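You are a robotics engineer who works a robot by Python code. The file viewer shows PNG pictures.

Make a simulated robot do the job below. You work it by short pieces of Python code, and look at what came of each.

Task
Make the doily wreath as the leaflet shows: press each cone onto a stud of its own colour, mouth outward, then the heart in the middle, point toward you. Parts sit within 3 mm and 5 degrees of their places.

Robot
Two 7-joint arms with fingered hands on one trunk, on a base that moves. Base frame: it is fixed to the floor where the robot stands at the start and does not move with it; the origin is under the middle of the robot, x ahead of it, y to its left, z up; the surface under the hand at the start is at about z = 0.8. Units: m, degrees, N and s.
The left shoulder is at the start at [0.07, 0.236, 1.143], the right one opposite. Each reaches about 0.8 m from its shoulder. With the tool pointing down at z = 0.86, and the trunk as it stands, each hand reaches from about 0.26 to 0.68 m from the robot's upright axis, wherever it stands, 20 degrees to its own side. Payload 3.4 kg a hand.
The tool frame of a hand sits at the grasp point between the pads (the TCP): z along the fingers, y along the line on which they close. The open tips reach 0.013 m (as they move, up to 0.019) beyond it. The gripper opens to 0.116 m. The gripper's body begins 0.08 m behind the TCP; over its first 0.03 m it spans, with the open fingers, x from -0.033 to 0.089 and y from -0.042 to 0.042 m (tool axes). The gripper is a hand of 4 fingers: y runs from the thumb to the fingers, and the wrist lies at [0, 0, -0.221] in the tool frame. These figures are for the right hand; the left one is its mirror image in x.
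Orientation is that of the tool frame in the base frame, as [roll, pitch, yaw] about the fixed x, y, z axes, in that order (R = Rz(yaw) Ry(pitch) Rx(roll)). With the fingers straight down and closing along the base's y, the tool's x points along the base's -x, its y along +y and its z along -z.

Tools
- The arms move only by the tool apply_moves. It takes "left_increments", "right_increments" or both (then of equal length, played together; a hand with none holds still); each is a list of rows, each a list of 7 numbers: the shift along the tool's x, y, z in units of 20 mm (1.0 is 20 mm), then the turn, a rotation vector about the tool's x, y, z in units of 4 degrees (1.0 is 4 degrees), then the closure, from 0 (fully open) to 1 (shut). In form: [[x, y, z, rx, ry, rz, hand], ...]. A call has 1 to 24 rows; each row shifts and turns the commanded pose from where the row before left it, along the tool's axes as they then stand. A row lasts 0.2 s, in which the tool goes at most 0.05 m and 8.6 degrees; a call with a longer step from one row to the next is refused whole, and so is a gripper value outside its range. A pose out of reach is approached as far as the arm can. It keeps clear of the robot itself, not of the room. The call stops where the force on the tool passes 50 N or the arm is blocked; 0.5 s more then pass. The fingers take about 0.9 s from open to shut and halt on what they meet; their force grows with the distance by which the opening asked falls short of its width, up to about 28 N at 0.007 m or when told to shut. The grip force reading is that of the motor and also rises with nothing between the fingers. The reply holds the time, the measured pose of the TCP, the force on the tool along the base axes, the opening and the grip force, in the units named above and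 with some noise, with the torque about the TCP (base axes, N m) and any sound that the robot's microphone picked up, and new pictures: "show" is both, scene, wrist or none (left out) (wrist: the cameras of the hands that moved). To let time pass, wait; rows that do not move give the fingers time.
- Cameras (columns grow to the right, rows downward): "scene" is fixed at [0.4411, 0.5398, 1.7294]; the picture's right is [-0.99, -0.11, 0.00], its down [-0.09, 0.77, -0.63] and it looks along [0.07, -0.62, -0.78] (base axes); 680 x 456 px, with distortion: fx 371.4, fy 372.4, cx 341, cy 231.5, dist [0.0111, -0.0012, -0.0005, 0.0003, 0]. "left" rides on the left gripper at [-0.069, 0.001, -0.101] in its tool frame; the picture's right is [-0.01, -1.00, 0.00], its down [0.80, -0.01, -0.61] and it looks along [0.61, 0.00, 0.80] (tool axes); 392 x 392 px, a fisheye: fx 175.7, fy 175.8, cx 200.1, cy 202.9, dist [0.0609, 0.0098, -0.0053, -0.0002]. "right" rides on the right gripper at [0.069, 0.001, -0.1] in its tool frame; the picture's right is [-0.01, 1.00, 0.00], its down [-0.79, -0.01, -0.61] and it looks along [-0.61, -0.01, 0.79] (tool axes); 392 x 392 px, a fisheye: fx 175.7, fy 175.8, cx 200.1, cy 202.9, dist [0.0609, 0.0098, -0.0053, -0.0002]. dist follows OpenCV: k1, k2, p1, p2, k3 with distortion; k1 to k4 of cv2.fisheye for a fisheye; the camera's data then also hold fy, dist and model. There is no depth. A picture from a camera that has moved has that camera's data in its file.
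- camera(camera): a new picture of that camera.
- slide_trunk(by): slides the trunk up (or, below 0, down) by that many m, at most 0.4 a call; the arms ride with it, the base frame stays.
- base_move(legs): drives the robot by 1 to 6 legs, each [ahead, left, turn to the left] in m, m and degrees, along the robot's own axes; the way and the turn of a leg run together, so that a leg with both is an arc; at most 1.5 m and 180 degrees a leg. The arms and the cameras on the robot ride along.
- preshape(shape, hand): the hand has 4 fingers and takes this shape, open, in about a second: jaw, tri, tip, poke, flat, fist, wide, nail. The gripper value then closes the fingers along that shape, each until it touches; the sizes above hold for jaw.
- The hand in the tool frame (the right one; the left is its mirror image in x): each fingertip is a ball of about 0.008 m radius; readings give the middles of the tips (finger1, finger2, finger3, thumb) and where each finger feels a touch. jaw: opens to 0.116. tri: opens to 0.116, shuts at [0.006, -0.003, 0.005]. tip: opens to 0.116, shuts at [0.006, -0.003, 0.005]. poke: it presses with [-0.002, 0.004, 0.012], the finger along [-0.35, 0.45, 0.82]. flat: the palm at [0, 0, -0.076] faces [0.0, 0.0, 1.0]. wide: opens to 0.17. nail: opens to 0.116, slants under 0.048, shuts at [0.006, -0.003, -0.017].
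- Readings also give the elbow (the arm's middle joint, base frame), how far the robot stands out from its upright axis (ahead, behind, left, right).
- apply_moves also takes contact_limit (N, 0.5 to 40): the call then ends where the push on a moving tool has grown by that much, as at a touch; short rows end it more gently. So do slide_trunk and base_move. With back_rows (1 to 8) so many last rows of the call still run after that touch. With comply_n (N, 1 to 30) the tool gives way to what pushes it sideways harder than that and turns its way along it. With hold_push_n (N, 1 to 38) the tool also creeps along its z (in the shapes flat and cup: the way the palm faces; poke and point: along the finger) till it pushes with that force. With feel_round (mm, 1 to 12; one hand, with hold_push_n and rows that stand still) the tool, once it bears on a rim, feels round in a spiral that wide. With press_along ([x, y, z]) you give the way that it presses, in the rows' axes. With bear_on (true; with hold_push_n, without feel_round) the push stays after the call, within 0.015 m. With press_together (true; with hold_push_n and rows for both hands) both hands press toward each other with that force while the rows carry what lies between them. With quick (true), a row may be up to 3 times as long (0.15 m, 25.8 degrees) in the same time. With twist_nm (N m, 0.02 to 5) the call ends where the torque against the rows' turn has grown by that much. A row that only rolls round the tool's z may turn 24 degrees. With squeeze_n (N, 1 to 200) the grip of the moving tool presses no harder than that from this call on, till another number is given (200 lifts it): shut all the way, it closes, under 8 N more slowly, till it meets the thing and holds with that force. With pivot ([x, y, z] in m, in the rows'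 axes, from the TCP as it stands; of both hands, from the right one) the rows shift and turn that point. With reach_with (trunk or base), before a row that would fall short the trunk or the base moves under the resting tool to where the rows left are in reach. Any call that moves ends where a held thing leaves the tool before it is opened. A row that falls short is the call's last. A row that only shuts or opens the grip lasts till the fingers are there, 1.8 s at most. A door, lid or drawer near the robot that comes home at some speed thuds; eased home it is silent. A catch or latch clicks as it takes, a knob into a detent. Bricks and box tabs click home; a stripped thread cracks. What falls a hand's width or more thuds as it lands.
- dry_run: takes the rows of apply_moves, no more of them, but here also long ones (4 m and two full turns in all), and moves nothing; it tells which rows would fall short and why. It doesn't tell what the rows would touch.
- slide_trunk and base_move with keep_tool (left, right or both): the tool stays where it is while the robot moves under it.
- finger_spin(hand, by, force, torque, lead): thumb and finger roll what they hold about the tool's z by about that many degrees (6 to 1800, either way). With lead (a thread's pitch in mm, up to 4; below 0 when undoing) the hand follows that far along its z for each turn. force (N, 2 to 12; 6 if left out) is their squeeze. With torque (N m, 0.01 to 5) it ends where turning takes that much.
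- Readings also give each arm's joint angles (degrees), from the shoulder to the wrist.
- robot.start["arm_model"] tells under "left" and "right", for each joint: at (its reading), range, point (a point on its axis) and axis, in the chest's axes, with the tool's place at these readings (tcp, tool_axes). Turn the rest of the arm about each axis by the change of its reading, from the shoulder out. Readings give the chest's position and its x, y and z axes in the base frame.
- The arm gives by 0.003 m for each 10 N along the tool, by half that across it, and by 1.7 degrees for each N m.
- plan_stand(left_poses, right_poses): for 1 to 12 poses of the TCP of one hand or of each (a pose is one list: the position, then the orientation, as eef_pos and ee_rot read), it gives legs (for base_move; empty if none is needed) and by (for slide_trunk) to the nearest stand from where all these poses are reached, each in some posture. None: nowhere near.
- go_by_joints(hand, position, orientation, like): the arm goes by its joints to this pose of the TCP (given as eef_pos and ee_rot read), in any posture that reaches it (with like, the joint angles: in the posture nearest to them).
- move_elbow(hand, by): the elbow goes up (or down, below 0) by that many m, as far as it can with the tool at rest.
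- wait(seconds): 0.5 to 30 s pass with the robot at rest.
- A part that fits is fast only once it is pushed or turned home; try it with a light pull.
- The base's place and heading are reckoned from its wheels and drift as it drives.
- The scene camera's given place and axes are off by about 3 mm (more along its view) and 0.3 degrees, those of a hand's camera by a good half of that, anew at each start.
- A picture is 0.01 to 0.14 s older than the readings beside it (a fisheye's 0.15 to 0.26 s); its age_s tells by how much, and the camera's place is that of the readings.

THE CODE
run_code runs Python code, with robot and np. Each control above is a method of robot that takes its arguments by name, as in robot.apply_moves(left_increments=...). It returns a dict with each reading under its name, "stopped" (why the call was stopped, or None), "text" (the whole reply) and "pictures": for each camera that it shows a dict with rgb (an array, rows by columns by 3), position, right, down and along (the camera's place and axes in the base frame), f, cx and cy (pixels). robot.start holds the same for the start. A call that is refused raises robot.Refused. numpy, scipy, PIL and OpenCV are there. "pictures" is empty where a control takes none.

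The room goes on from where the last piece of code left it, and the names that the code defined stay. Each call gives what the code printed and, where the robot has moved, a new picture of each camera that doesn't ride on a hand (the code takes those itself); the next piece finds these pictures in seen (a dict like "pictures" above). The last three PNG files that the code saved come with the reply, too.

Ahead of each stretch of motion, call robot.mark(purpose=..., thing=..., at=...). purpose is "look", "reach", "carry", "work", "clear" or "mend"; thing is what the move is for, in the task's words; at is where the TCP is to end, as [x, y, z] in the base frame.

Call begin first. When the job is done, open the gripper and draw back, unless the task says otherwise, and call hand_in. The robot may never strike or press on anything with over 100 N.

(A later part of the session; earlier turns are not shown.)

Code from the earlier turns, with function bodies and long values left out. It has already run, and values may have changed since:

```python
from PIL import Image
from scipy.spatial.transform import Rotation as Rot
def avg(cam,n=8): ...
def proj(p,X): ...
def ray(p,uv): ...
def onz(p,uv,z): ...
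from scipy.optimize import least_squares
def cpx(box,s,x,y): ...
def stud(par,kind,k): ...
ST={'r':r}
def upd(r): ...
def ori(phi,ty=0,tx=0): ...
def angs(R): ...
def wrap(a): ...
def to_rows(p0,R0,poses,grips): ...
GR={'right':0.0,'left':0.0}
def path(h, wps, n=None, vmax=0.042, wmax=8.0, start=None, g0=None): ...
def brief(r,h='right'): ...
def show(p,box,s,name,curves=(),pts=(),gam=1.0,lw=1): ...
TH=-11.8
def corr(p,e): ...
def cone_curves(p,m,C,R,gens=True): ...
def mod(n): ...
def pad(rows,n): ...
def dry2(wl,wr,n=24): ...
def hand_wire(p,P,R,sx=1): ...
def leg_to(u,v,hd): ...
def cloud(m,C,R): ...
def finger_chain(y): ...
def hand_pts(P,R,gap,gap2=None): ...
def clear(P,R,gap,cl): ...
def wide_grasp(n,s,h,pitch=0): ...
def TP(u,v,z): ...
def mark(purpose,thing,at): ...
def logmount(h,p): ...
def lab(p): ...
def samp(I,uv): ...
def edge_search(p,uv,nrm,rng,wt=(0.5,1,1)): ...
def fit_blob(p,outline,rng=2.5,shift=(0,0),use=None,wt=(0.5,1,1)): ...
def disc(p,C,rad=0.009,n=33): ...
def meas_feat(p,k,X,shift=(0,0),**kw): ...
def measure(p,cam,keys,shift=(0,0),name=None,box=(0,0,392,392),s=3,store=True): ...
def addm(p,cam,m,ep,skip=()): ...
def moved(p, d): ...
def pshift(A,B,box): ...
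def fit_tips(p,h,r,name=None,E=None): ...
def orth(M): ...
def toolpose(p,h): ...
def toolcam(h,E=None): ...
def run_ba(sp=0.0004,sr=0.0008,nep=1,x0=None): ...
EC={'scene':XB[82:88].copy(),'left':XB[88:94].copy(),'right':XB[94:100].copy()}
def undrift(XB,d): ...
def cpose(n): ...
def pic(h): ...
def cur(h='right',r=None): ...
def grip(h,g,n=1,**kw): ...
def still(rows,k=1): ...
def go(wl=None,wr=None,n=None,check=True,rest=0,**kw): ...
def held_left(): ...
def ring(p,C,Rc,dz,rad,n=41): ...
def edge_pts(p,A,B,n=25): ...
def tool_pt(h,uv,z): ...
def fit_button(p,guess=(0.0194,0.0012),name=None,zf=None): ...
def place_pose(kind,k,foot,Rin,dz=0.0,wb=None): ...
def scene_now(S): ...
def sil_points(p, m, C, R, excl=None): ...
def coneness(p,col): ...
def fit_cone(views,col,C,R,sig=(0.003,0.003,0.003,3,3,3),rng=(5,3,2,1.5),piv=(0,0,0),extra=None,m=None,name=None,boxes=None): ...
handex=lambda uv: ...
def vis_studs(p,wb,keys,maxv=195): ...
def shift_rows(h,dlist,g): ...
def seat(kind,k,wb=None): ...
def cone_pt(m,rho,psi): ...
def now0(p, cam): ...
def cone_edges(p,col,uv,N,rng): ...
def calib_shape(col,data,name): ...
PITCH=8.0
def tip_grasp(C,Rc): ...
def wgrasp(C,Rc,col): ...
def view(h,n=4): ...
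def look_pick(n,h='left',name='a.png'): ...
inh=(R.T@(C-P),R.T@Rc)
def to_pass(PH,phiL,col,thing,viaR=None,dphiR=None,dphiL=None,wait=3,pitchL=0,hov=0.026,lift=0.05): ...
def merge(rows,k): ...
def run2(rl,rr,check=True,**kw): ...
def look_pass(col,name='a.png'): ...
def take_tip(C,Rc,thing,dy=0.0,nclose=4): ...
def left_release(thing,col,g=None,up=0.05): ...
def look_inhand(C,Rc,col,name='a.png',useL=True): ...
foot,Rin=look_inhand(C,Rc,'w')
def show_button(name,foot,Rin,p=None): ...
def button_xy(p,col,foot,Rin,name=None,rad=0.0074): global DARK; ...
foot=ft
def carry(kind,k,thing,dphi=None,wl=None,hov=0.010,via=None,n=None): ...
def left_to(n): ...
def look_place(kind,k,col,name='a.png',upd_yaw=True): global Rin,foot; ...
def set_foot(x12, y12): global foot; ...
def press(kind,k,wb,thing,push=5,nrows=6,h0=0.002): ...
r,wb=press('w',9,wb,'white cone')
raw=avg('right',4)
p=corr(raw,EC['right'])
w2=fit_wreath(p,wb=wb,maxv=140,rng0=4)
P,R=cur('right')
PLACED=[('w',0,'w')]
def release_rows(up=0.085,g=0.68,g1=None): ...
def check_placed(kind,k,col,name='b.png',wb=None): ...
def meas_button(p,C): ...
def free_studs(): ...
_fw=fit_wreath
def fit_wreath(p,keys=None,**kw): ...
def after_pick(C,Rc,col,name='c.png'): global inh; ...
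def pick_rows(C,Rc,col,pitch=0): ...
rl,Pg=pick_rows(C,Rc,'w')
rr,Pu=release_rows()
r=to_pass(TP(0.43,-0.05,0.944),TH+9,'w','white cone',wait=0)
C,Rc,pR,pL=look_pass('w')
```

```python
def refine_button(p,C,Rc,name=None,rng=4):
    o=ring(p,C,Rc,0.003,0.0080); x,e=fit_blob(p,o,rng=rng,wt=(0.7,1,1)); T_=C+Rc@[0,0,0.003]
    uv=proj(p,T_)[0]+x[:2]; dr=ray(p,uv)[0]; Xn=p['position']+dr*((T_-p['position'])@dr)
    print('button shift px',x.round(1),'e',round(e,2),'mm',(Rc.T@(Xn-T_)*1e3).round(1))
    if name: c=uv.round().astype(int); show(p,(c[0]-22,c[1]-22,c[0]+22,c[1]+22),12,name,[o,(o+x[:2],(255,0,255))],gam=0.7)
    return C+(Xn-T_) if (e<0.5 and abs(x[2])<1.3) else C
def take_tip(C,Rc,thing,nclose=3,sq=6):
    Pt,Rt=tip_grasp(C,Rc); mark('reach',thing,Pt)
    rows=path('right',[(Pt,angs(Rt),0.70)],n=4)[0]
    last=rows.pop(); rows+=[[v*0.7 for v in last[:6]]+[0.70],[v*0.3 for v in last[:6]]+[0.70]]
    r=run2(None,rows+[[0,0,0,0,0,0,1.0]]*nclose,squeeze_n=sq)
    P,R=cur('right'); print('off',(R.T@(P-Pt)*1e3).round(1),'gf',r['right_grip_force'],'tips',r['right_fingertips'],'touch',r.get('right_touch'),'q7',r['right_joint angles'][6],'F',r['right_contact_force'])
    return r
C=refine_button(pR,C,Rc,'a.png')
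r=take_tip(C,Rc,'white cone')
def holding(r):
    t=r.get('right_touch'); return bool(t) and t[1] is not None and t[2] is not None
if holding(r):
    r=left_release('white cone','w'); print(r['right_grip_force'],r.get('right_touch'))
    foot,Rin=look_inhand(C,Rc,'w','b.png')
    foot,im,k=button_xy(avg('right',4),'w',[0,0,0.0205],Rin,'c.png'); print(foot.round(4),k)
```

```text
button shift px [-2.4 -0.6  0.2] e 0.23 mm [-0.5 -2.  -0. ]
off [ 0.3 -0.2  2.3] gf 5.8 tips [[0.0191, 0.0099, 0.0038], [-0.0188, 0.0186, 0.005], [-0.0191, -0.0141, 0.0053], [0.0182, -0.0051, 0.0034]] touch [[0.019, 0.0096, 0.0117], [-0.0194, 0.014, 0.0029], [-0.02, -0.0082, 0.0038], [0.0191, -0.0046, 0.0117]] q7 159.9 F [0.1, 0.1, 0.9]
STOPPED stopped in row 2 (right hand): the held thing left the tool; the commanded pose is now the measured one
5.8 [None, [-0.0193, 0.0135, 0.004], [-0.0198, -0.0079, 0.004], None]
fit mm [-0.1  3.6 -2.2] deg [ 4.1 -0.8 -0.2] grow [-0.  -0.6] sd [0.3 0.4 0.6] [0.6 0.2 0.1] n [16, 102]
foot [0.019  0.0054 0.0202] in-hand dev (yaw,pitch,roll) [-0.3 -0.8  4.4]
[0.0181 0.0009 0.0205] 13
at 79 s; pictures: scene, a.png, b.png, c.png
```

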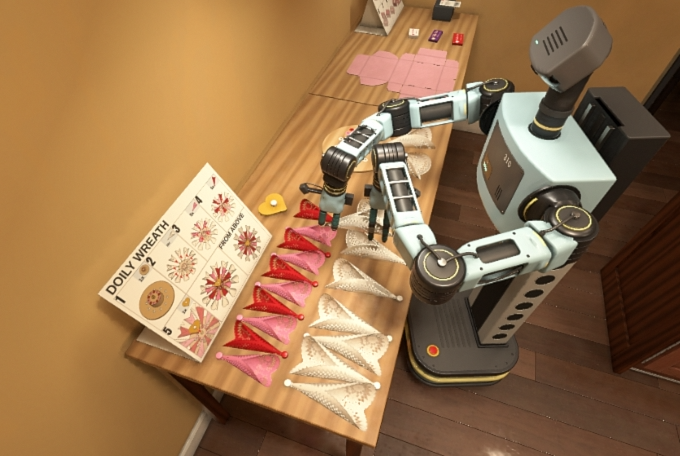

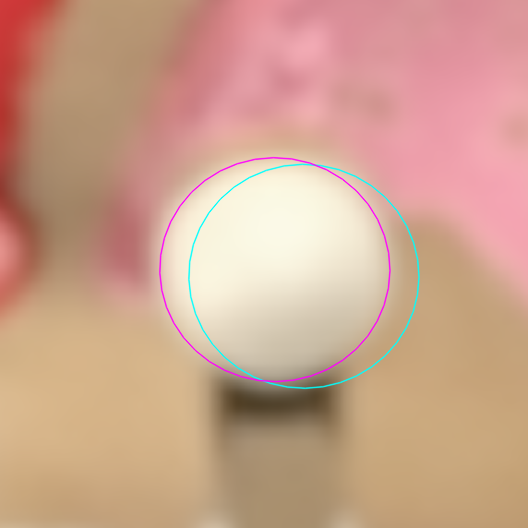

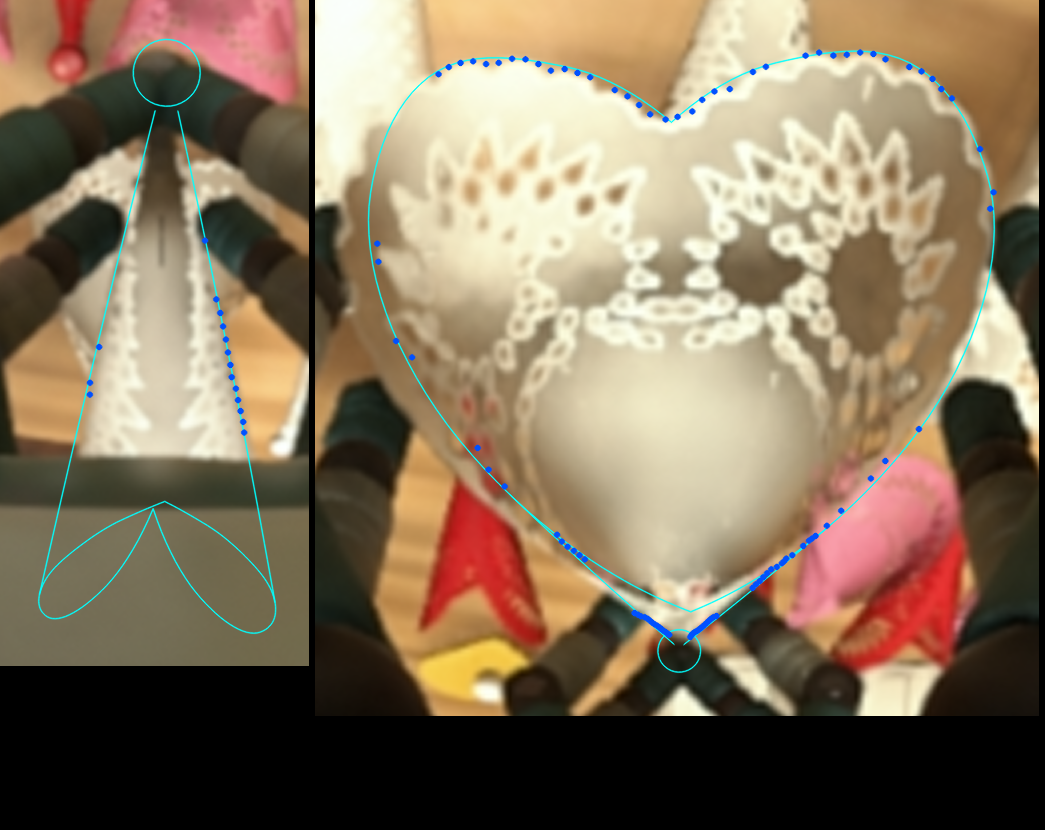

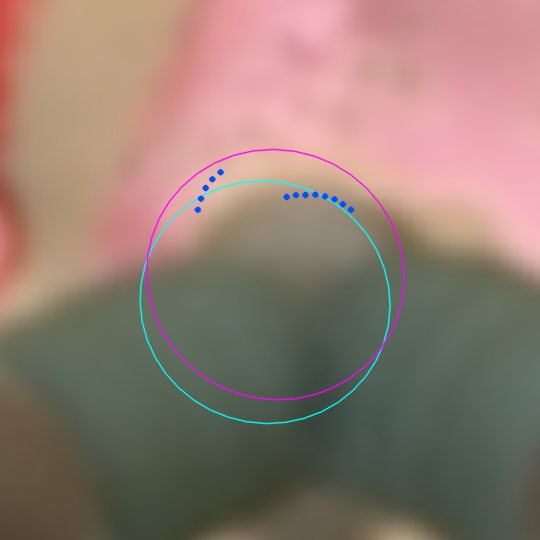

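```python
Pl_,Rl_=cur('left'); mark('clear','white cone',Pl_+[0,0,0.05])
r=run2(still(path('left',[(Pl_+[0,0,0.05],angs(Rl_),0.1)],n=3,g0=0.1)[0],2),None); brief(r)
P,R=cur('right'); Rc=R@ori(180,PITCH).T; C=P+R@np.array([0.018,0.003,0.0205])+Rc@[0,0,0.004]
foot,Rin=look_inhand(C,Rc,'w','b.png')
foot2,im,k=button_xy(avg('right',2),'w',[0,0,0.0205],Rin,'c.png'); print(foot2.round(4),k)
```

```text
t 83.8 stopped None pos [0.5516, -0.1393, 0.9159] ang [-2.2  7.7  0.2] F [-0.3, -0.1, -0.4] T [0.0, 0.02, 0.02] gap 0.0071 gf 6.5
   tips [[0.0194, 0.0089, 0.0035], [-0.0188, 0.0186, 0.005], [-0.0191, -0.0141, 0.0053], [0.0175, -0.004, 0.0032]] q [75.6, 9.3, -72.0, 73.9, 64.3, -97.6, 159.8] base [0.0144, -0.2092, 8.1]
   >> right_mean force: [0.18, 0.06, -0.38]
   >> right_touch: [-, [-0.02, 0.0138, 0.0041], [-0.0204, -0.0085, 0.0042], -]
   >> left joints allow a turn about the tool's z of: [150.0, -10.0]
fit mm [-0.8  0.4  0.4] deg [ 0.3 -2.3  0.5] grow [-0.7 -0.2] sd [0.3 0.3 0.6] [0.6 0.3 0.2] n [21, 109]
foot [0.0187 0.0033 0.0202] in-hand dev (yaw,pitch,roll) [ 0.5 -2.3  0.3]
[0.0174 0.0015 0.0205] 15
at 93 s; pictures: scene, b.png, c.png
```

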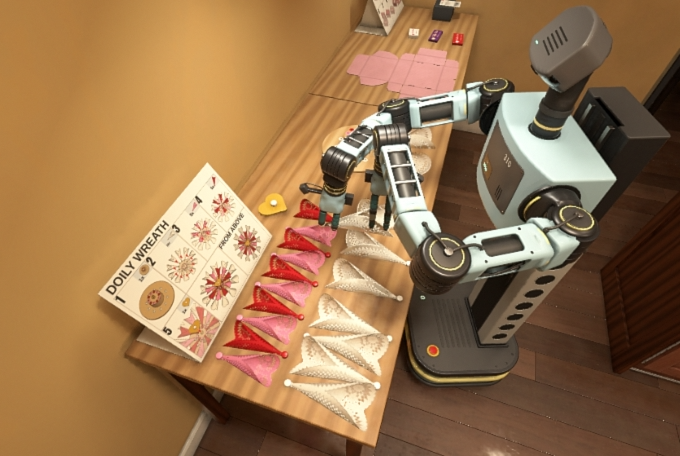

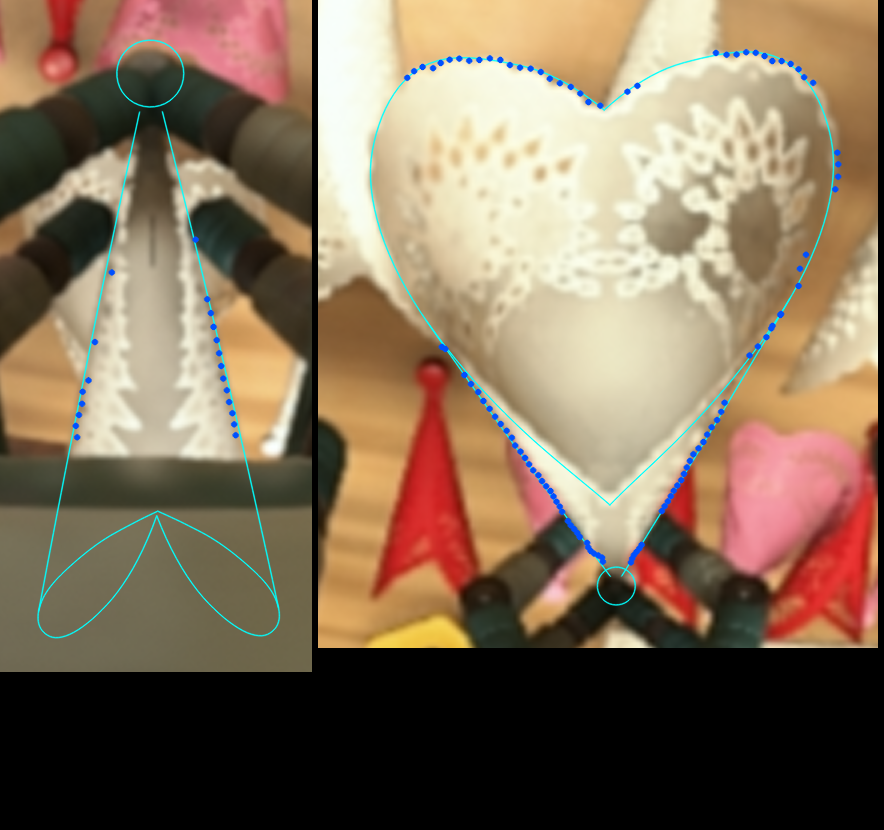

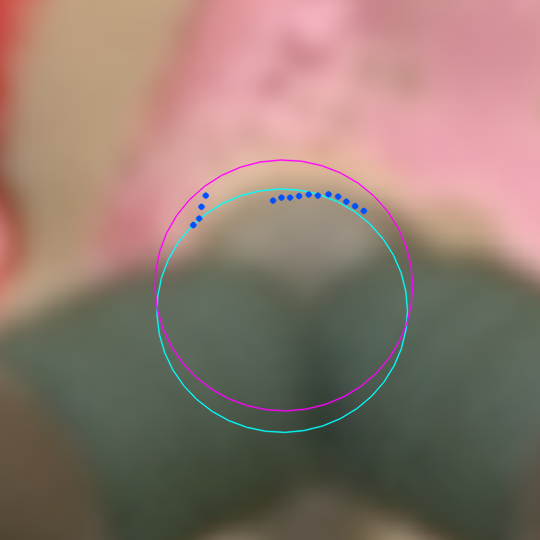

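```python
foot=np.array([0.0172,0.003,0.021])
def view(h,n=2): return corr(avg(h,n),EC[h])
def look_place(kind,k,col,name='a.png',upd_yaw=True):
    global foot,Rin
    raw=avg('right',2); p=corr(raw,EC['right']); P,R=toolpose(raw,'right')
    wb=fit_wreath(p,maxv=140)
    Rc=R@Rin; C=P+R@foot+Rc@np.array([0,0,0.004])
    C2,R2=fit_cone([(p,handex)],col,C,Rc,sig=(0.0002,0.0004,0.0002,0.1,0.1,1.5),rng=(3,2))
    if upd_yaw: Rin=R.T@R2
    F=P+R@foot; S=stud(wb,kind,k); e=Rot.from_matrix(seat(kind,k,wb)[1].T@R@Rin).as_euler('ZYX',degrees=True)
    print('foot-stud mm',((F-S)*1e3).round(1),'angle err (yaw,pitch,roll)',e.round(1))
    a=show(p,(100,20,300,290),4,None,[disc(p,stud(wb,kk,i),0.0095) for kk in 'wu' for i in range(10)]+cone_curves(p,mod(col),C2,R2)[2:])
    tc=dict(toolcam('right')); tc['rgb']=raw['rgb']
    im=show(tc,(175,135,220,180),12,None,gam=0.6); im2=show(tc,(175,135,220,180),12,None,[(ring(tc,foot,Rin,0,0.008),(255,0,255)),(ring(tc,foot,Rin,0.0068,0.0074),(0,255,255))],gam=0.6)
    o=ring(tc,foot,Rin,0,0.008,121); print('foot arc now at',(((o[:,0].min()+o[:,0].max())/2-175+0.5)*12).round(),((o[:,1].min()-135+0.5)*12).round())
    Image.fromarray(np.hstack([np.vstack([im,im2]),a])).save(name)
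    return wb
r=carry('w',1,'white cone',wl=left_to('w8'),hov=0.012); brief(r)
wb=look_place('w',1,'w')
```

```text
t 102.0 stopped None pos [0.4287, -0.6901, 0.8378] ang [41.5 10.4  0.2] F [0.7, -0.6, 0.0] T [0.04, 0.02, 0.02] gap 0.007 gf 6.4
   tips [[0.0194, 0.0089, 0.0035], [-0.0188, 0.0186, 0.005], [-0.0191, -0.0141, 0.0053], [0.0175, -0.004, 0.0032]] q [52.1, 107.3, -76.2, 102.3, 103.8, -57.9, 48.0] base [0.0144, -0.2092, 8.1]
   >> right_mean force: [0.02, 0.04, -0.01]
   >> right_touch: [-, [-0.0197, 0.0137, 0.004], [-0.0205, -0.0073, 0.0043], -]
   >> left joints allow a turn about the tool's z of: [270.0, -60.0]
   >> right joints allow a turn about the tool's z of: [120.0, -220.0]
wreath shift [ 1.57 -1.38 -0.6  -0.15] used ['U0', 'U1', 'U2', 'U3', 'S2', 'S3'] res [0.1 0.1 0.1 0.1 0.  0.1]
fit mm [-0.   0.2 -0. ] deg [ 0.  -0.  -0.2] grow [0.4] sd [0.2 0.3 0.2] [0.1 0.1 0.2] n [31]
foot-stud mm [ 0.4 -1.7 13.8] angle err (yaw,pitch,roll) [-0. -0.  0.]
foot arc now at 308.0 159.0
at 102 s; pictures: scene, a.png
```

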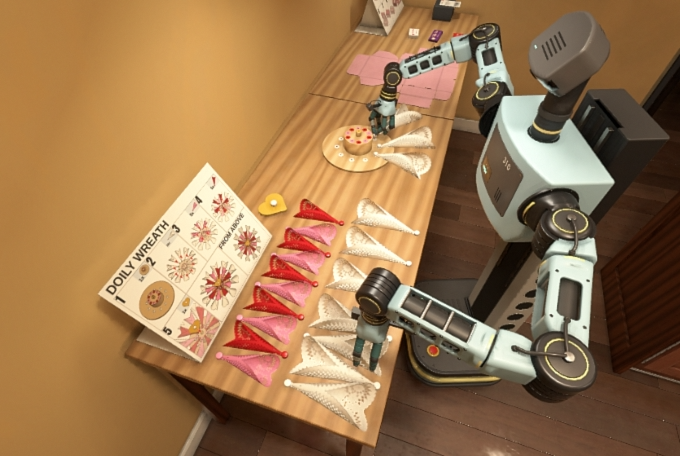

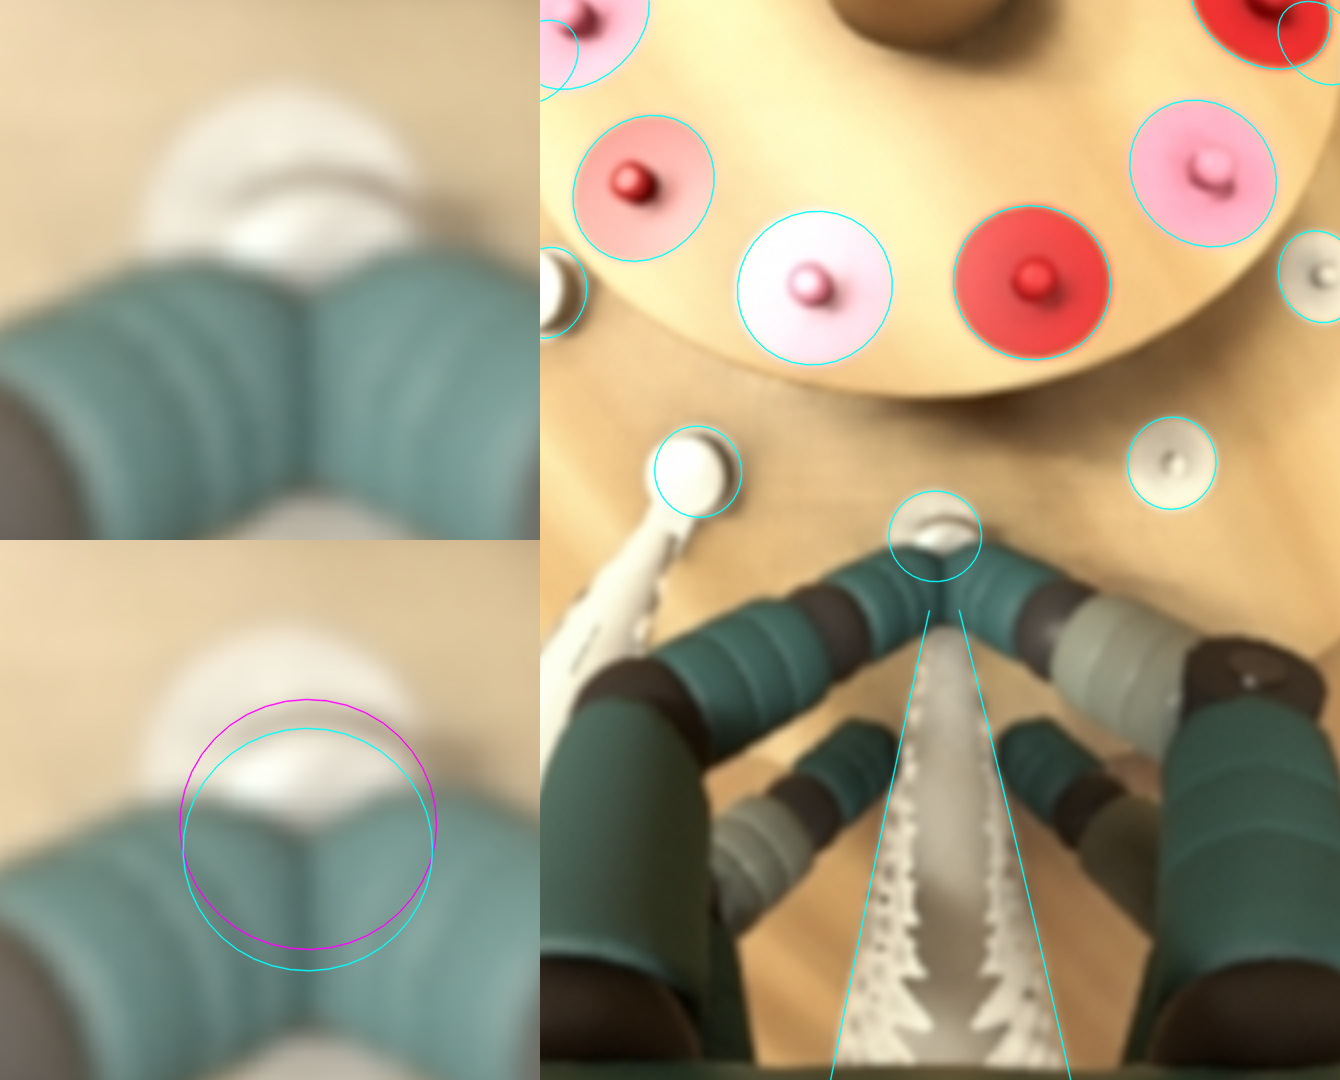

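```python
def snapped(r): return 'snap' in r['text']
set_foot(316,163)
r,wb=press('w',1,wb,'white cone',push=4,nrows=5)
def finish(kind,k,col,nxt=None,thing=None,**kw):
    PLACED.append((kind,k,col)); rr,Pu=release_rows(**kw); rl=None
    if nxt:
        C,Rc=look_pick(nxt); rl,Pg=pick_rows(C,Rc,nxt[0]); mark('reach',{'w':'white cone','p':'pink cone','r':'red cone'}[nxt[0]],Pg)
    else: mark('clear',thing,Pu); rr=still(rr,1)
    r=run2(rl,rr,squeeze_n=5); print('t',r['time'],'elbows',r['right_elbow'],r['left_elbow'],'q7',r['right_joint angles'][6],r['left_joint angles'][6])
    check_placed(kind,k,col,wb=wb)
    if nxt: after_pick(C,Rc,nxt[0])
if snapped(r): finish('w',1,'w','w8')
```

```text
foot [0.0169 0.0035 0.021 ]
STOPPED stopped in row 3 (right hand): the held thing left the tool; the commanded pose is now the measured one
wreath shift [0.39 1.32 0.64 0.04] used ['U0', 'U1', 'U2', 'U3', 'S3'] res [0.1 0.1 0.1 0.1 0. ]
before press: stud-foot [-0.3 -0.9 -1.2] F [-0.4, 0.8, 1.3]
STOPPED stopped in row 1 (right hand): the held thing left the tool; the commanded pose is now the measured one
['right_contact_force: [-0.9, 0.2, -0.5]', 'right_touch: [-, [-0.0198, 0.0142, 0.0046], [-0.0197, -0.0082, 0.0047], -]']
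at 106 s; pictures: scene
```

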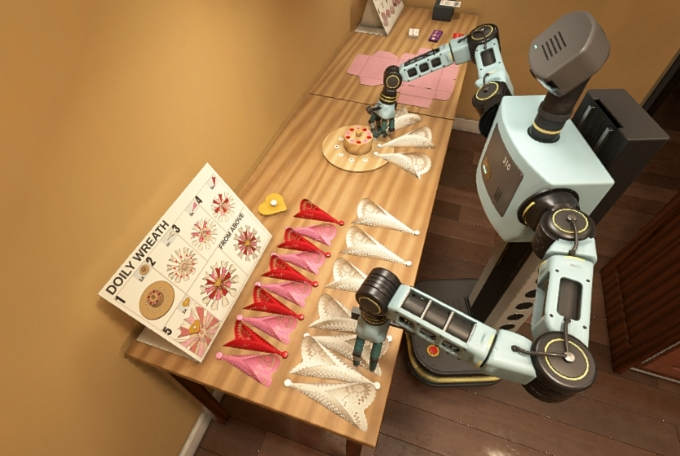

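```python
brief(r)
wb=look_place('w',1,'w')
```

```text
t 105.9 stopped stopped in row 1 (right hand): the held thing left the tool; the commanded pose is now the measured one pos [0.4267, -0.6865, 0.8262] ang [41.5 10.4  0.2] F [-0.9, 0.2, -0.5] T [-0.01, 0.02, 0.02] gap 0.007 gf 6.3
   tips [[0.0194, 0.0089, 0.0035], [-0.0188, 0.0186, 0.005], [-0.0193, -0.0134, 0.0049], [0.0175, -0.004, 0.0032]] q [51.3, 106.4, -77.2, 102.1, 103.2, -56.0, 48.5] base [0.0144, -0.2092, 8.1]
   >> right_touch: [-, [-0.0198, 0.0142, 0.0046], [-0.0197, -0.0082, 0.0047], -]
   >> right joints allow a turn about the tool's z of: [120.0, -220.0]
   >> stopped in row 1 (right hand): the held thing left the tool; the commanded pose is now the measured one
wreath shift [ 1.96 -0.1   0.03 -0.1 ] used ['U0', 'U1', 'U2', 'U3', 'S3'] res [0.1 0.1 0.1 0.1 0.1]
fit mm [-0. -0. -0.] deg [ 0.   0.  -0.1] grow [0.5] sd [0.2 0.3 0.2] [0.1 0.1 0.2] n [31]
foot-stud mm [0.2 0.5 1.4] angle err (yaw,pitch,roll) [-0.2  0.1  0.1]
foot arc now at 317.0 163.0
at 109 s; pictures: a.png
```

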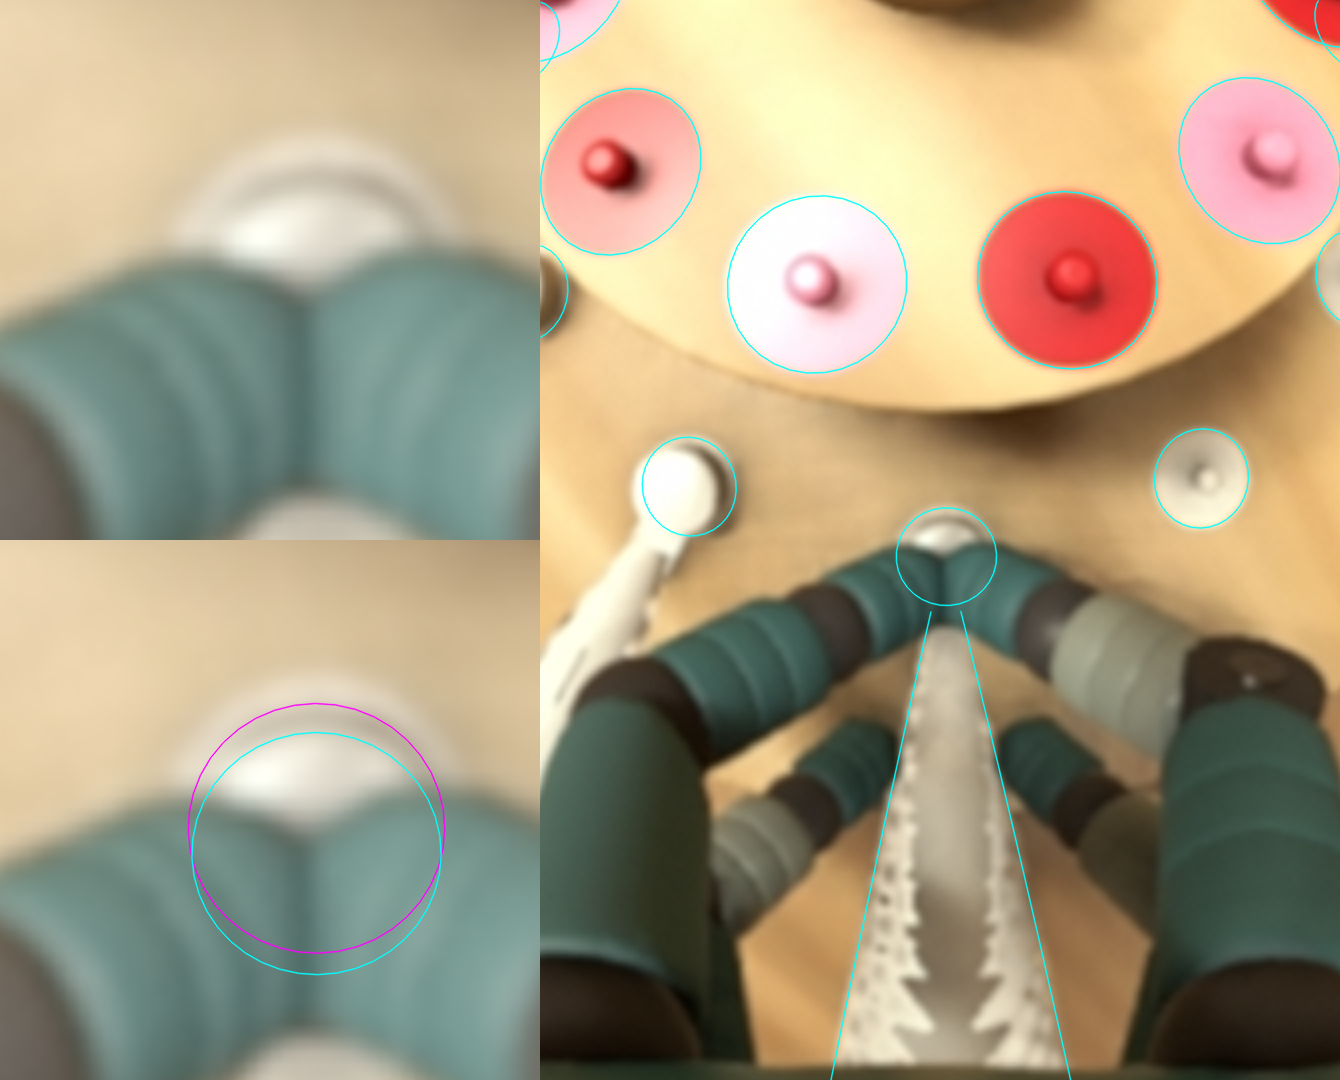

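```python
def push(push=4,nrows=5,e=None):
    for i in range(4):
        P,R=cur('right'); rows=[[0,0,0,0,0,0,1.0] for _ in range(nrows)]
        if e is not None and i==0: rows[0][:3]=map(float,R.T@np.array([e[0],e[1],0])/0.02*0.7)
        r=run2(None,rows,check=False,hold_push_n=push,press_along=[float(v) for v in R.T@np.array([0,0,-1.])])
        print([l for l in r['text'].split('\n') if l.startswith(('heard','right_mean','right_touch','right_contact'))])
        if snapped(r) or not(r['stopped'] and 'held thing' in r['stopped'] and holding(r)): break
    return r
P,R=cur('right'); mark('work','white cone',P-[0,0,0.0015])
r=push()
if snapped(r): finish('w',1,'w','w8')
```

```text
['right_contact_force: [1.6, 0.1, 4.1]', 'right_mean force: [0.04, 0.1, 3.07]', 'right_touch: [-, [-0.0198, 0.014, 0.004], [-0.0212, -0.0089, 0.0059], -]']
at 114 s; pictures: scene
```

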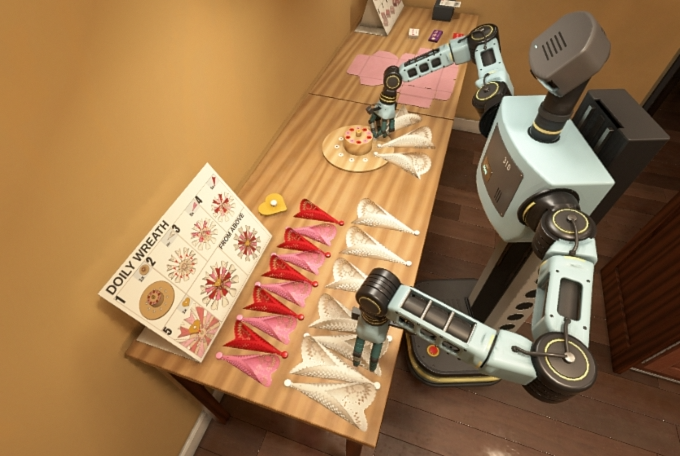

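```python
_run2=run2; HEARD=[]
def run2(rl,rr,check=True,**kw):
    r=_run2(rl,rr,check=check,**kw)
    for l in r['text'].split('\n'):
        if l.startswith('heard'): HEARD.append((r['time'],l)); print('**',l)
    return r
print(r['right_eef_pos'])
r=push(7,5); print(r['right_eef_pos'])
wb=look_place('w',1,'w')
```

```text
[0.4266, -0.6861, 0.8259]
** heard: snap
['right_contact_force: [-0.2, -0.4, 6.2]', 'right_mean force: [0.53, -0.11, 5.89]', 'right_touch: [-, [-0.0196, 0.0145, 0.0044], [-0.0202, -0.0094, 0.0069], -]', 'heard: snap']
[0.4267, -0.6863, 0.8258]
wreath shift [ 1.96 -0.12  0.01 -0.11] used ['U0', 'U1', 'U2', 'U3', 'S3'] res [0.1 0.1 0.1 0.1 0.1]
fit mm [-0. -0. -0.] deg [-0.   0.   0.1] grow [0.4] sd [0.2 0.3 0.2] [0.1 0.1 0.2] n [32]
foot-stud mm [0.3 0.6 1. ] angle err (yaw,pitch,roll) [-0.2  0.   0.3]
foot arc now at 317.0 163.0
at 120 s; pictures: scene, a.png
```

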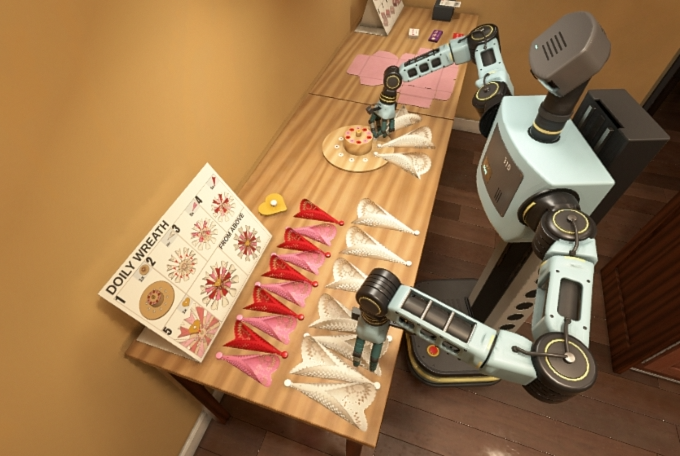

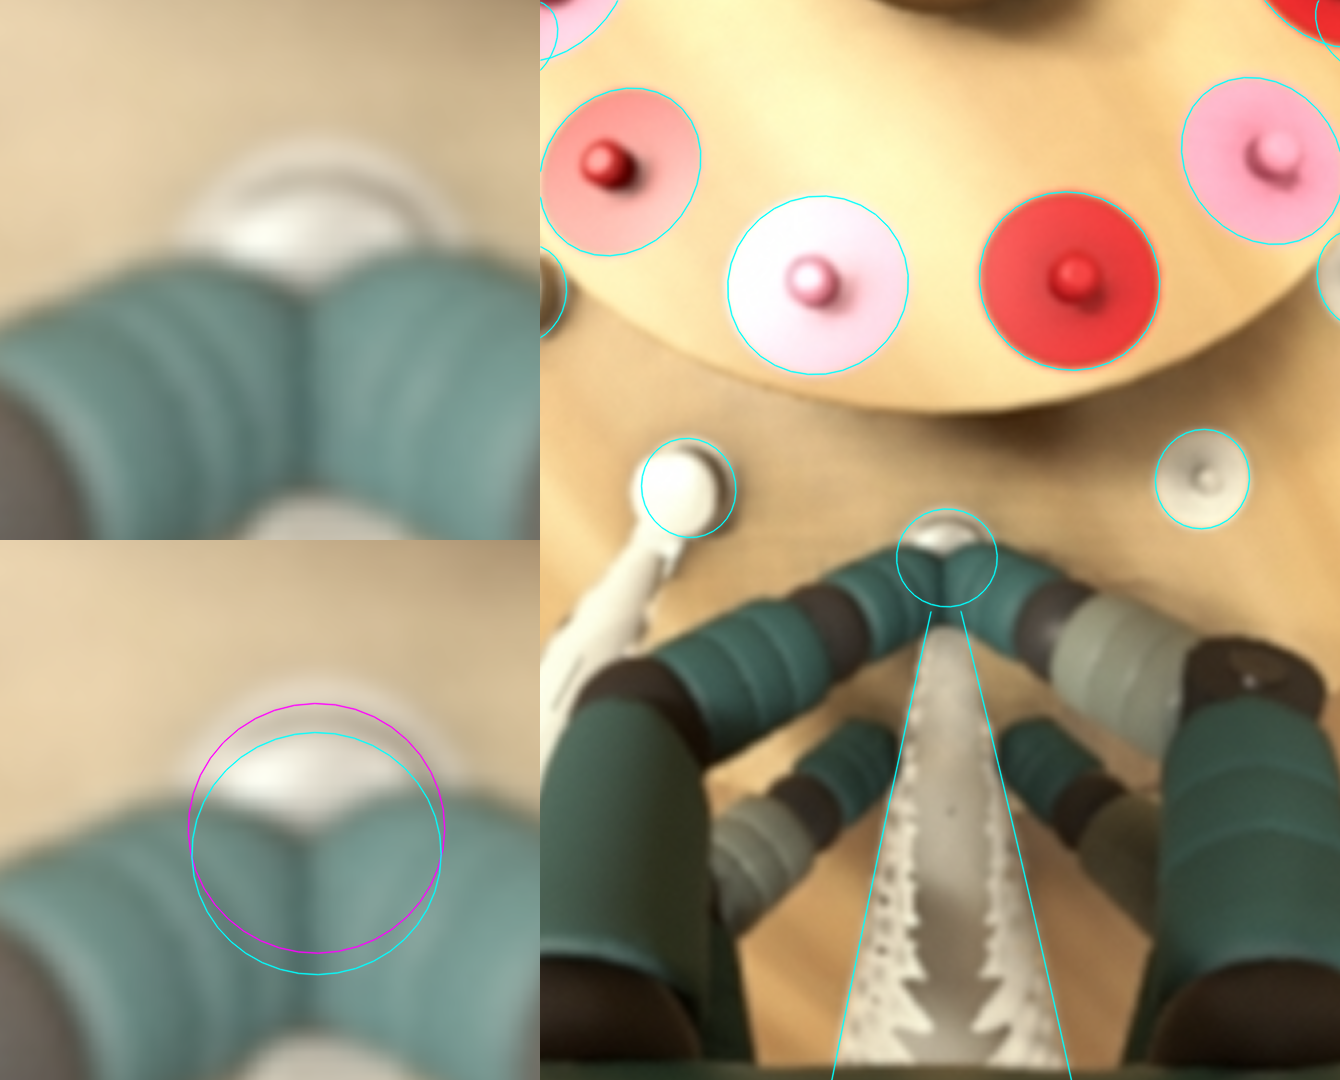

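```python
finish('w',1,'w','w8')
def to_pass(PH,phiL,col,thing,viaR=None,dphiR=None,dphiL=None,wait=0,pitchL=0,hov=0.026,lift=0.05,rest=2):
    RH=ori(phiL,pitchL); C=PH+RH@inh[0]; Rc=RH@inh[1]; Pt,Rt=tip_grasp(C,Rc)
    Pl_,Rl_=cur('left'); Pr_,Rr_=cur('right'); dl=PH-Pl_; dl[2]=0; L=np.linalg.norm(dl); ul=dl/L
    dL=wrap(phiL-angs(Rl_)[0]) if dphiL is None else wrap(phiL-angs(Rl_)[0]-dphiL)+dphiL
    aL=angs(Rl_)
    wl=[(Pl_+[0,0,0.014],aL,1.0,0),(Pl_+[0,0,lift]+0.003*ul,aL,1.0,0),(Pl_+min(0.25*L,0.035)*ul+[0,0,PH[2]-Pl_[2]-0.008],aL+[0.05*dL,0,0],1.0,0.05*dL),(PH,angs(RH),1.0,0.95*dL)]
    aR=angs(Rt); a0=angs(Rr_); dR=wrap(aR[0]-a0[0]) if dphiR is None else wrap(aR[0]-a0[0]-dphiR)+dphiR
    dv=Pr_-Pt; dv[2]=0; dv/=np.linalg.norm(dv)
    via=Pt+dv*0.075+[0,0,0.055]-Rc[:,0]*0.012
    wr=[(via,[aR[0]-0.04*dR,aR[1]*0.7,0],0.69,0.96*dR),(Pt+[0,0,hov],aR,0.69,0.04*dR)]
    if viaR is not None: wr=[(viaR[0],[a0[0]+viaR[1]*dR,0,0],0.69,viaR[1]*dR),(via,wr[0][1],0.69,(0.96-viaR[1])*dR),wr[1]]
    st={'left':(Pl_,Rl_),'right':(Pr_,Rr_)}
    nl=len(path('left',wl,start=st['left'],vmax=0.032)[0]); nr=len(path('right',wr,start=st['right'])[0]); n=max(nl+1,nr)
    rl=soft(path('left',wl,n=n-1,start=st['left'])[0])+[[0,0,0,0,0,0,1.0]]
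    rr=soft(path('right',wr,n=n,start=st['right'])[0])
    mark('carry',thing,PH); return run2(still(rl,rest),still(rr,rest))
def soft(rows):
    rows=list(rows); last=rows.pop(); return rows+[[v*0.68 for v in last[:6]]+[last[6]],[v*0.32 for v in last[:6]]+[last[6]]]
def look_pass(col,name='a.png'):
    pR=view('right'); pL=view('left'); C,Rc=held_left()
    C,Rc=fit_cone([(pL,handex)],col,C,Rc,sig=(0.0015,0.0015,0.0015,2,1.2,1.5),rng=(4,2,1.5),piv=(0.14,0,0.03),name=name)
    C2=refine_button(pR,C,Rc,'b.png')
    print('cone angles',Rot.from_matrix(Rc).as_euler('ZYX',degrees=True).round(1))
    return C,C2,Rc
r=to_pass(TP(0.43,-0.05,0.944),TH+10,'w','white cone'); brief(r); print(r['right_elbow'],r['left_elbow'],r['left_joint angles'])
C,C2,Rc=look_pass('w')
```

```text
fit mm [ 0.1  2.  -0.1] deg [-0.1  0.1 -0.2] grow [-0.4] sd [0.4 0.3 0.9] [0.3 0.2 0.1] n [117]
t 129.2 elbows [0.1135, -0.7015, 1.1868] [0.1258, 0.3007, 1.1116] q7 53.4 103.8
wreath shift [-0.71  0.13 -0.69 -0.06] used ['U0', 'U1', 'U2', 'U3', 'U4', 'U5', 'U8', 'U9', 'S2', 'S3', 'S4', 'S8'] res [0.1 0.2 0.2 0.1 0.1 0.1 0.1 0.1 0.1 0.1 0.2 0.2]
button off seat mm (radial, side) [ 0.4 -0.3]
fit mm [ 0.7 -0.2  0.2] deg [-0.6 -0.6 -0.5] grow [0.6] sd [0.4 0.3 0.3] [0.4 0.2 0.2] n [151]
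fit mm [ 2.2  1.2 -0.6] deg [-0.6 -0.3 -0.5] grow [-0.7] sd [0.3 0.4 0.7] [0.5 0.2 0.1] n [112]
in left [0.1651 0.001  0.0429] gf 5.1 [[-0.0195, 0.0477, 0.0001], [0.017, 0.0386, 0.0023], [0.0175, -0.0376, 0.0035], [-0.0202, -0.0474, -0.0004]]
t 133.8 stopped None pos [0.5514, -0.143, 0.9392] ang [-1.9  7.9  0.3] F [-0.7, -0.6, -0.4] T [-0.01, -0.01, 0.04] gap 0.0348 gf 0.0
   tips [[0.0186, 0.0257, 0.0045], [-0.0193, 0.0253, 0.0049], [-0.0195, -0.0265, 0.0049], [0.0179, -0.0264, 0.0058]] q [79.9, 10.2, -72.2, 75.2, 68.3, -99.7, 160.5] base [0.0144, -0.2092, 8.1]
   >> right_mean force: [0.13, -0.02, 0.0]
   >> left joints allow a turn about the tool's z of: [330.0, -10.0]
   >> right joints allow a turn about the tool's z of: [10.0, -330.0]
[0.3914, -0.416, 1.0994] [0.3032, 0.1466, 1.1308] [87.4, 21.8, -82.0, 105.2, -90.6, 97.0, 163.5]
fit mm [-0.2 -0.4  0. ] deg [ 0.7 -0.3  0.1] grow [-0.3] sd [0.4 0.1 0.7] [0.6 0.2 0.1] n [120]
button shift px [1.2 0.1 0.3] e 0.11 mm [ 0.1  1.  -0. ]
cone angles [178.3  -0.3   0.8]
at 134 s; pictures: scene, c.png, a.png, b.png
```

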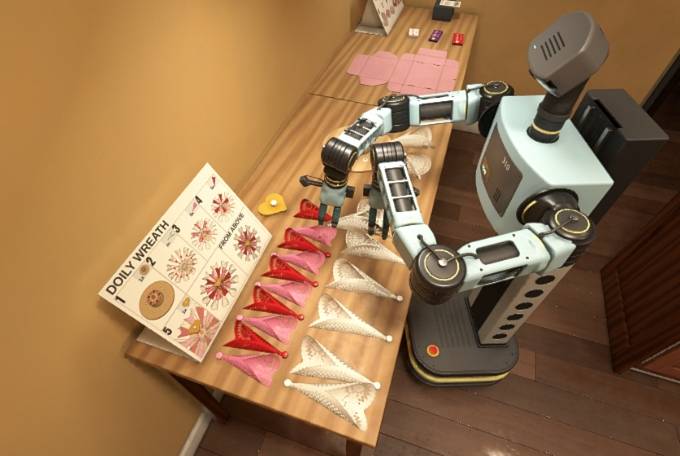

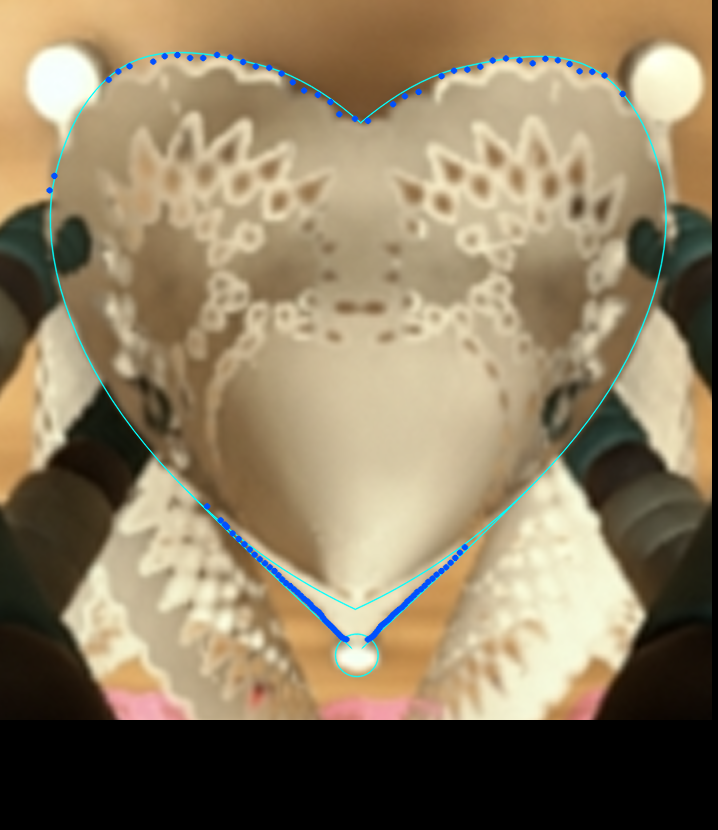

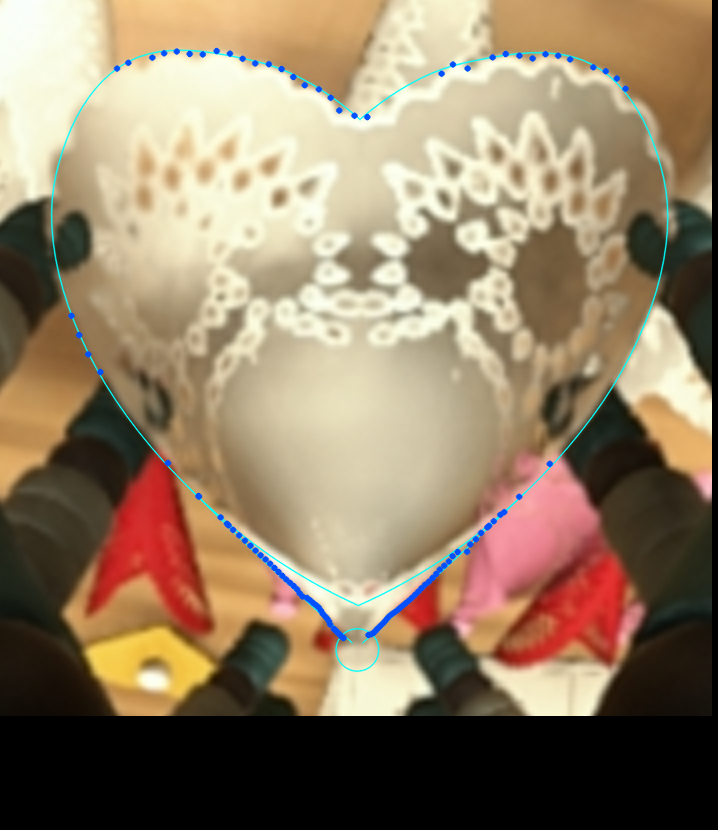

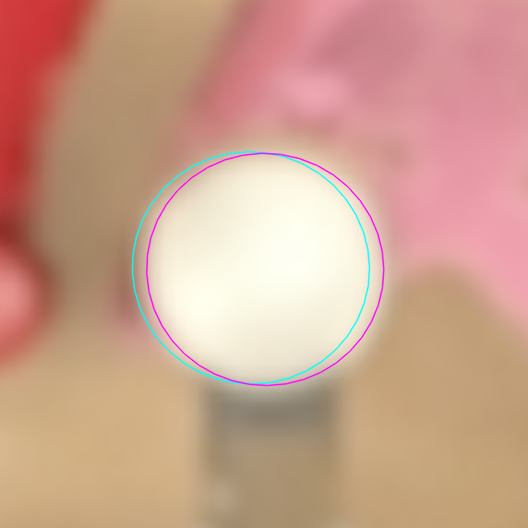

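```python
import re
def abs_poses(P,R,rows):
    out=[]
    for w in rows:
        P=P+R@np.array(w[:3])*0.02; R=R@Rot.from_rotvec(np.radians(np.array(w[3:6])*4)).as_matrix(); out.append((P,R,w[6]))
    return out
def run2(rl,rr,check=True,**kw):
    rows={h:v for h,v in(('left',rl),('right',rr)) if v}; n=max(len(v) for v in rows.values()); rows={h:pad(v,n) for h,v in rows.items()}
    if check:
        k=int(np.ceil(n/24)); t=robot.dry_run(**{h+'_increments':merge(v,k) for h,v in rows.items()})['text']
        if 'short' in t:
            print('\n'.join(l for l in t.split('\n') if 'fingertips at' not in l)); raise RuntimeError('not in reach')
    A={h:abs_poses(*cur(h),v) for h,v in rows.items()} if 'hold_push_n' not in kw else None
    i=0; tries=0; heard=''
    while i<n:
        k=int(np.ceil((n-i)/24)); j=i+int(np.ceil((n-i)/k))
        r=upd(robot.apply_moves(**{h+'_increments':v[i:j] for h,v in rows.items()},**kw))
        for h,v in rows.items(): GR[h]=v[j-1][6]
        for l in r['text'].split('\n'):
            if l.startswith('heard'): HEARD.append((r['time'],l)); print('**',l)
        if r['stopped']:
            print('STOPPED',r['stopped'])
            if A and 'held thing' in r['stopped'] and 'right hand' in r['stopped'] and holding(r) and tries<4:
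                tries+=1; i0=i+max(0,int(re.search(r'row (\d+)',r['stopped']).group(1))-1)
                st={h:cur(h) for h in rows}
                def cost(m): return max(max(np.linalg.norm(A[h][m][0]-st[h][0])/0.046,np.degrees(Rot.from_matrix(st[h][1].T@A[h][m][1]).magnitude())/8.3) for h in rows)
                c=[m for m in range(max(0,i0-3),min(n,i0+2)) if cost(m)<1]
                if not c: break
                i=c[-1]
                for h in rows: rows[h][i]=to_rows(*st[h],[A[h][i][:2]],[A[h][i][2]])[0]
                continue
            break
        i=j
    return r
def handover(C,Rc,col,thing,sq=8):
    global foot,Rin
    r=take_tip(C,Rc,thing,sq=sq)
    if not holding(r): print('NOT HOLDING'); return False
    r=left_release(thing,col); print(r['right_grip_force'],r.get('right_touch'))
    t=np.array(r['right_fingertips']); P,R=cur('right'); yb=(t[1,1]+t[2,1])/2+0.0009
    Rc=R@ori(180,PITCH).T; C=P+R@np.array([0.018,yb,0.0205])+Rc@[0,0,0.004]
    foot,Rin=look_inhand(C,Rc,col,'c.png'); foot=np.array([0.0175,0.5*(foot[1]+yb),0.021]); return True
def look_inhand(C,Rc,col,name='a.png',useL=True):
    raw=avg('right',1); pR=corr(raw,EC['right']); P,R=toolpose(raw,'right'); V=[(pR,handex)]+([(view('left',1),handex)] if useL else [])
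    def ex(Cn,Rn):
        q=R.T@(Cn+Rn@np.array([0,0,-0.004])-P); return [(q[2]-0.0207)/0.0007]
    C,Rc=fit_cone(V,col,C,Rc,sig=(0.002,0.002,0.002,2,1.5,1.5),rng=(4,2,1.5),extra=ex,name=name)
    ft=R.T@(C+Rc@np.array([0,0,-0.004])-P); Rin=R.T@Rc
    print('foot',ft.round(4),'in-hand dev (yaw,pitch,roll)',Rot.from_matrix(ori(180,PITCH)@Rin).as_euler('ZYX',degrees=True).round(1))
    return ft,Rin
FOOT0=np.array([0.019,0.0012,0.0212])
if handover(C2,Rc,'w','white cone'):
    r=carry('w',2,'white cone',wl=left_to('w10'),hov=0.012); brief(r)
    wb=look_place('w',2,'w')
```

```text
off [-0.2 -1.6 -0.6] gf 8.0 tips [[0.0196, 0.0072, 0.0044], [-0.0194, 0.0184, 0.0046], [-0.0187, -0.0151, 0.004], [0.0183, -0.005, 0.0051]] touch [None, [-0.02, 0.0126, 0.0042], [-0.0204, -0.0105, 0.0037], None] q7 159.1 F [-0.3, 0.8, -0.3]
3.6 [None, [-0.02, 0.0119, 0.0034], [-0.0197, -0.011, 0.0038], None]
fit mm [ 1.3  0.4 -0.5] deg [-0.2 -1.3 -0.5] grow [-0.1 -0.6] sd [0.3 0.3 0.6] [0.6 0.2 0.1] n [22, 120]
foot [0.0165 0.002  0.0208] in-hand dev (yaw,pitch,roll) [-0.5 -1.3 -0.2]
t 144.3 stopped None pos [0.4812, -0.7214, 0.8384] ang [78.6  9.4 -0. ] F [0.1, 0.1, 0.1] T [-0.03, -0.02, 0.01] gap 0.0047 gf 3.0
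   tips [[0.0191, 0.0075, 0.0044], [-0.0196, 0.0172, 0.0043], [-0.019, -0.0175, 0.0036], [0.0175, -0.0038, 0.0035]] q [53.0, 90.5, -68.6, 76.8, 103.7, -74.0, 2.8] base [0.0144, -0.2092, 8.1]
   >> right_mean force: [-0.19, -0.15, 0.21]
   >> right_touch: [-, [-0.0199, 0.0116, 0.004], [-0.0194, -0.0107, 0.0033], -]
   >> left joints allow a turn about the tool's z of: [250.0, -90.0]
   >> right joints allow a turn about the tool's z of: [170.0, -170.0]
wreath shift [ 1.52  1.01  0.   -0.05] used ['U1', 'U2', 'U3', 'U4', 'S3', 'S4'] res [0.2 0.1 0.2 0.1 0.1 0.1]
fit mm [-0.   0.1 -0. ] deg [ 0.   0.  -0.5] grow [-0.] sd [0.2 0.3 0.2] [0.1 0.1 0.3] n [35]
foot-stud mm [-1.9 -2.  11.7] angle err (yaw,pitch,roll) [-0.4  0.1 -0.1]
foot arc now at 289.0 155.0
at 144 s; pictures: scene, c.png, a.png
```

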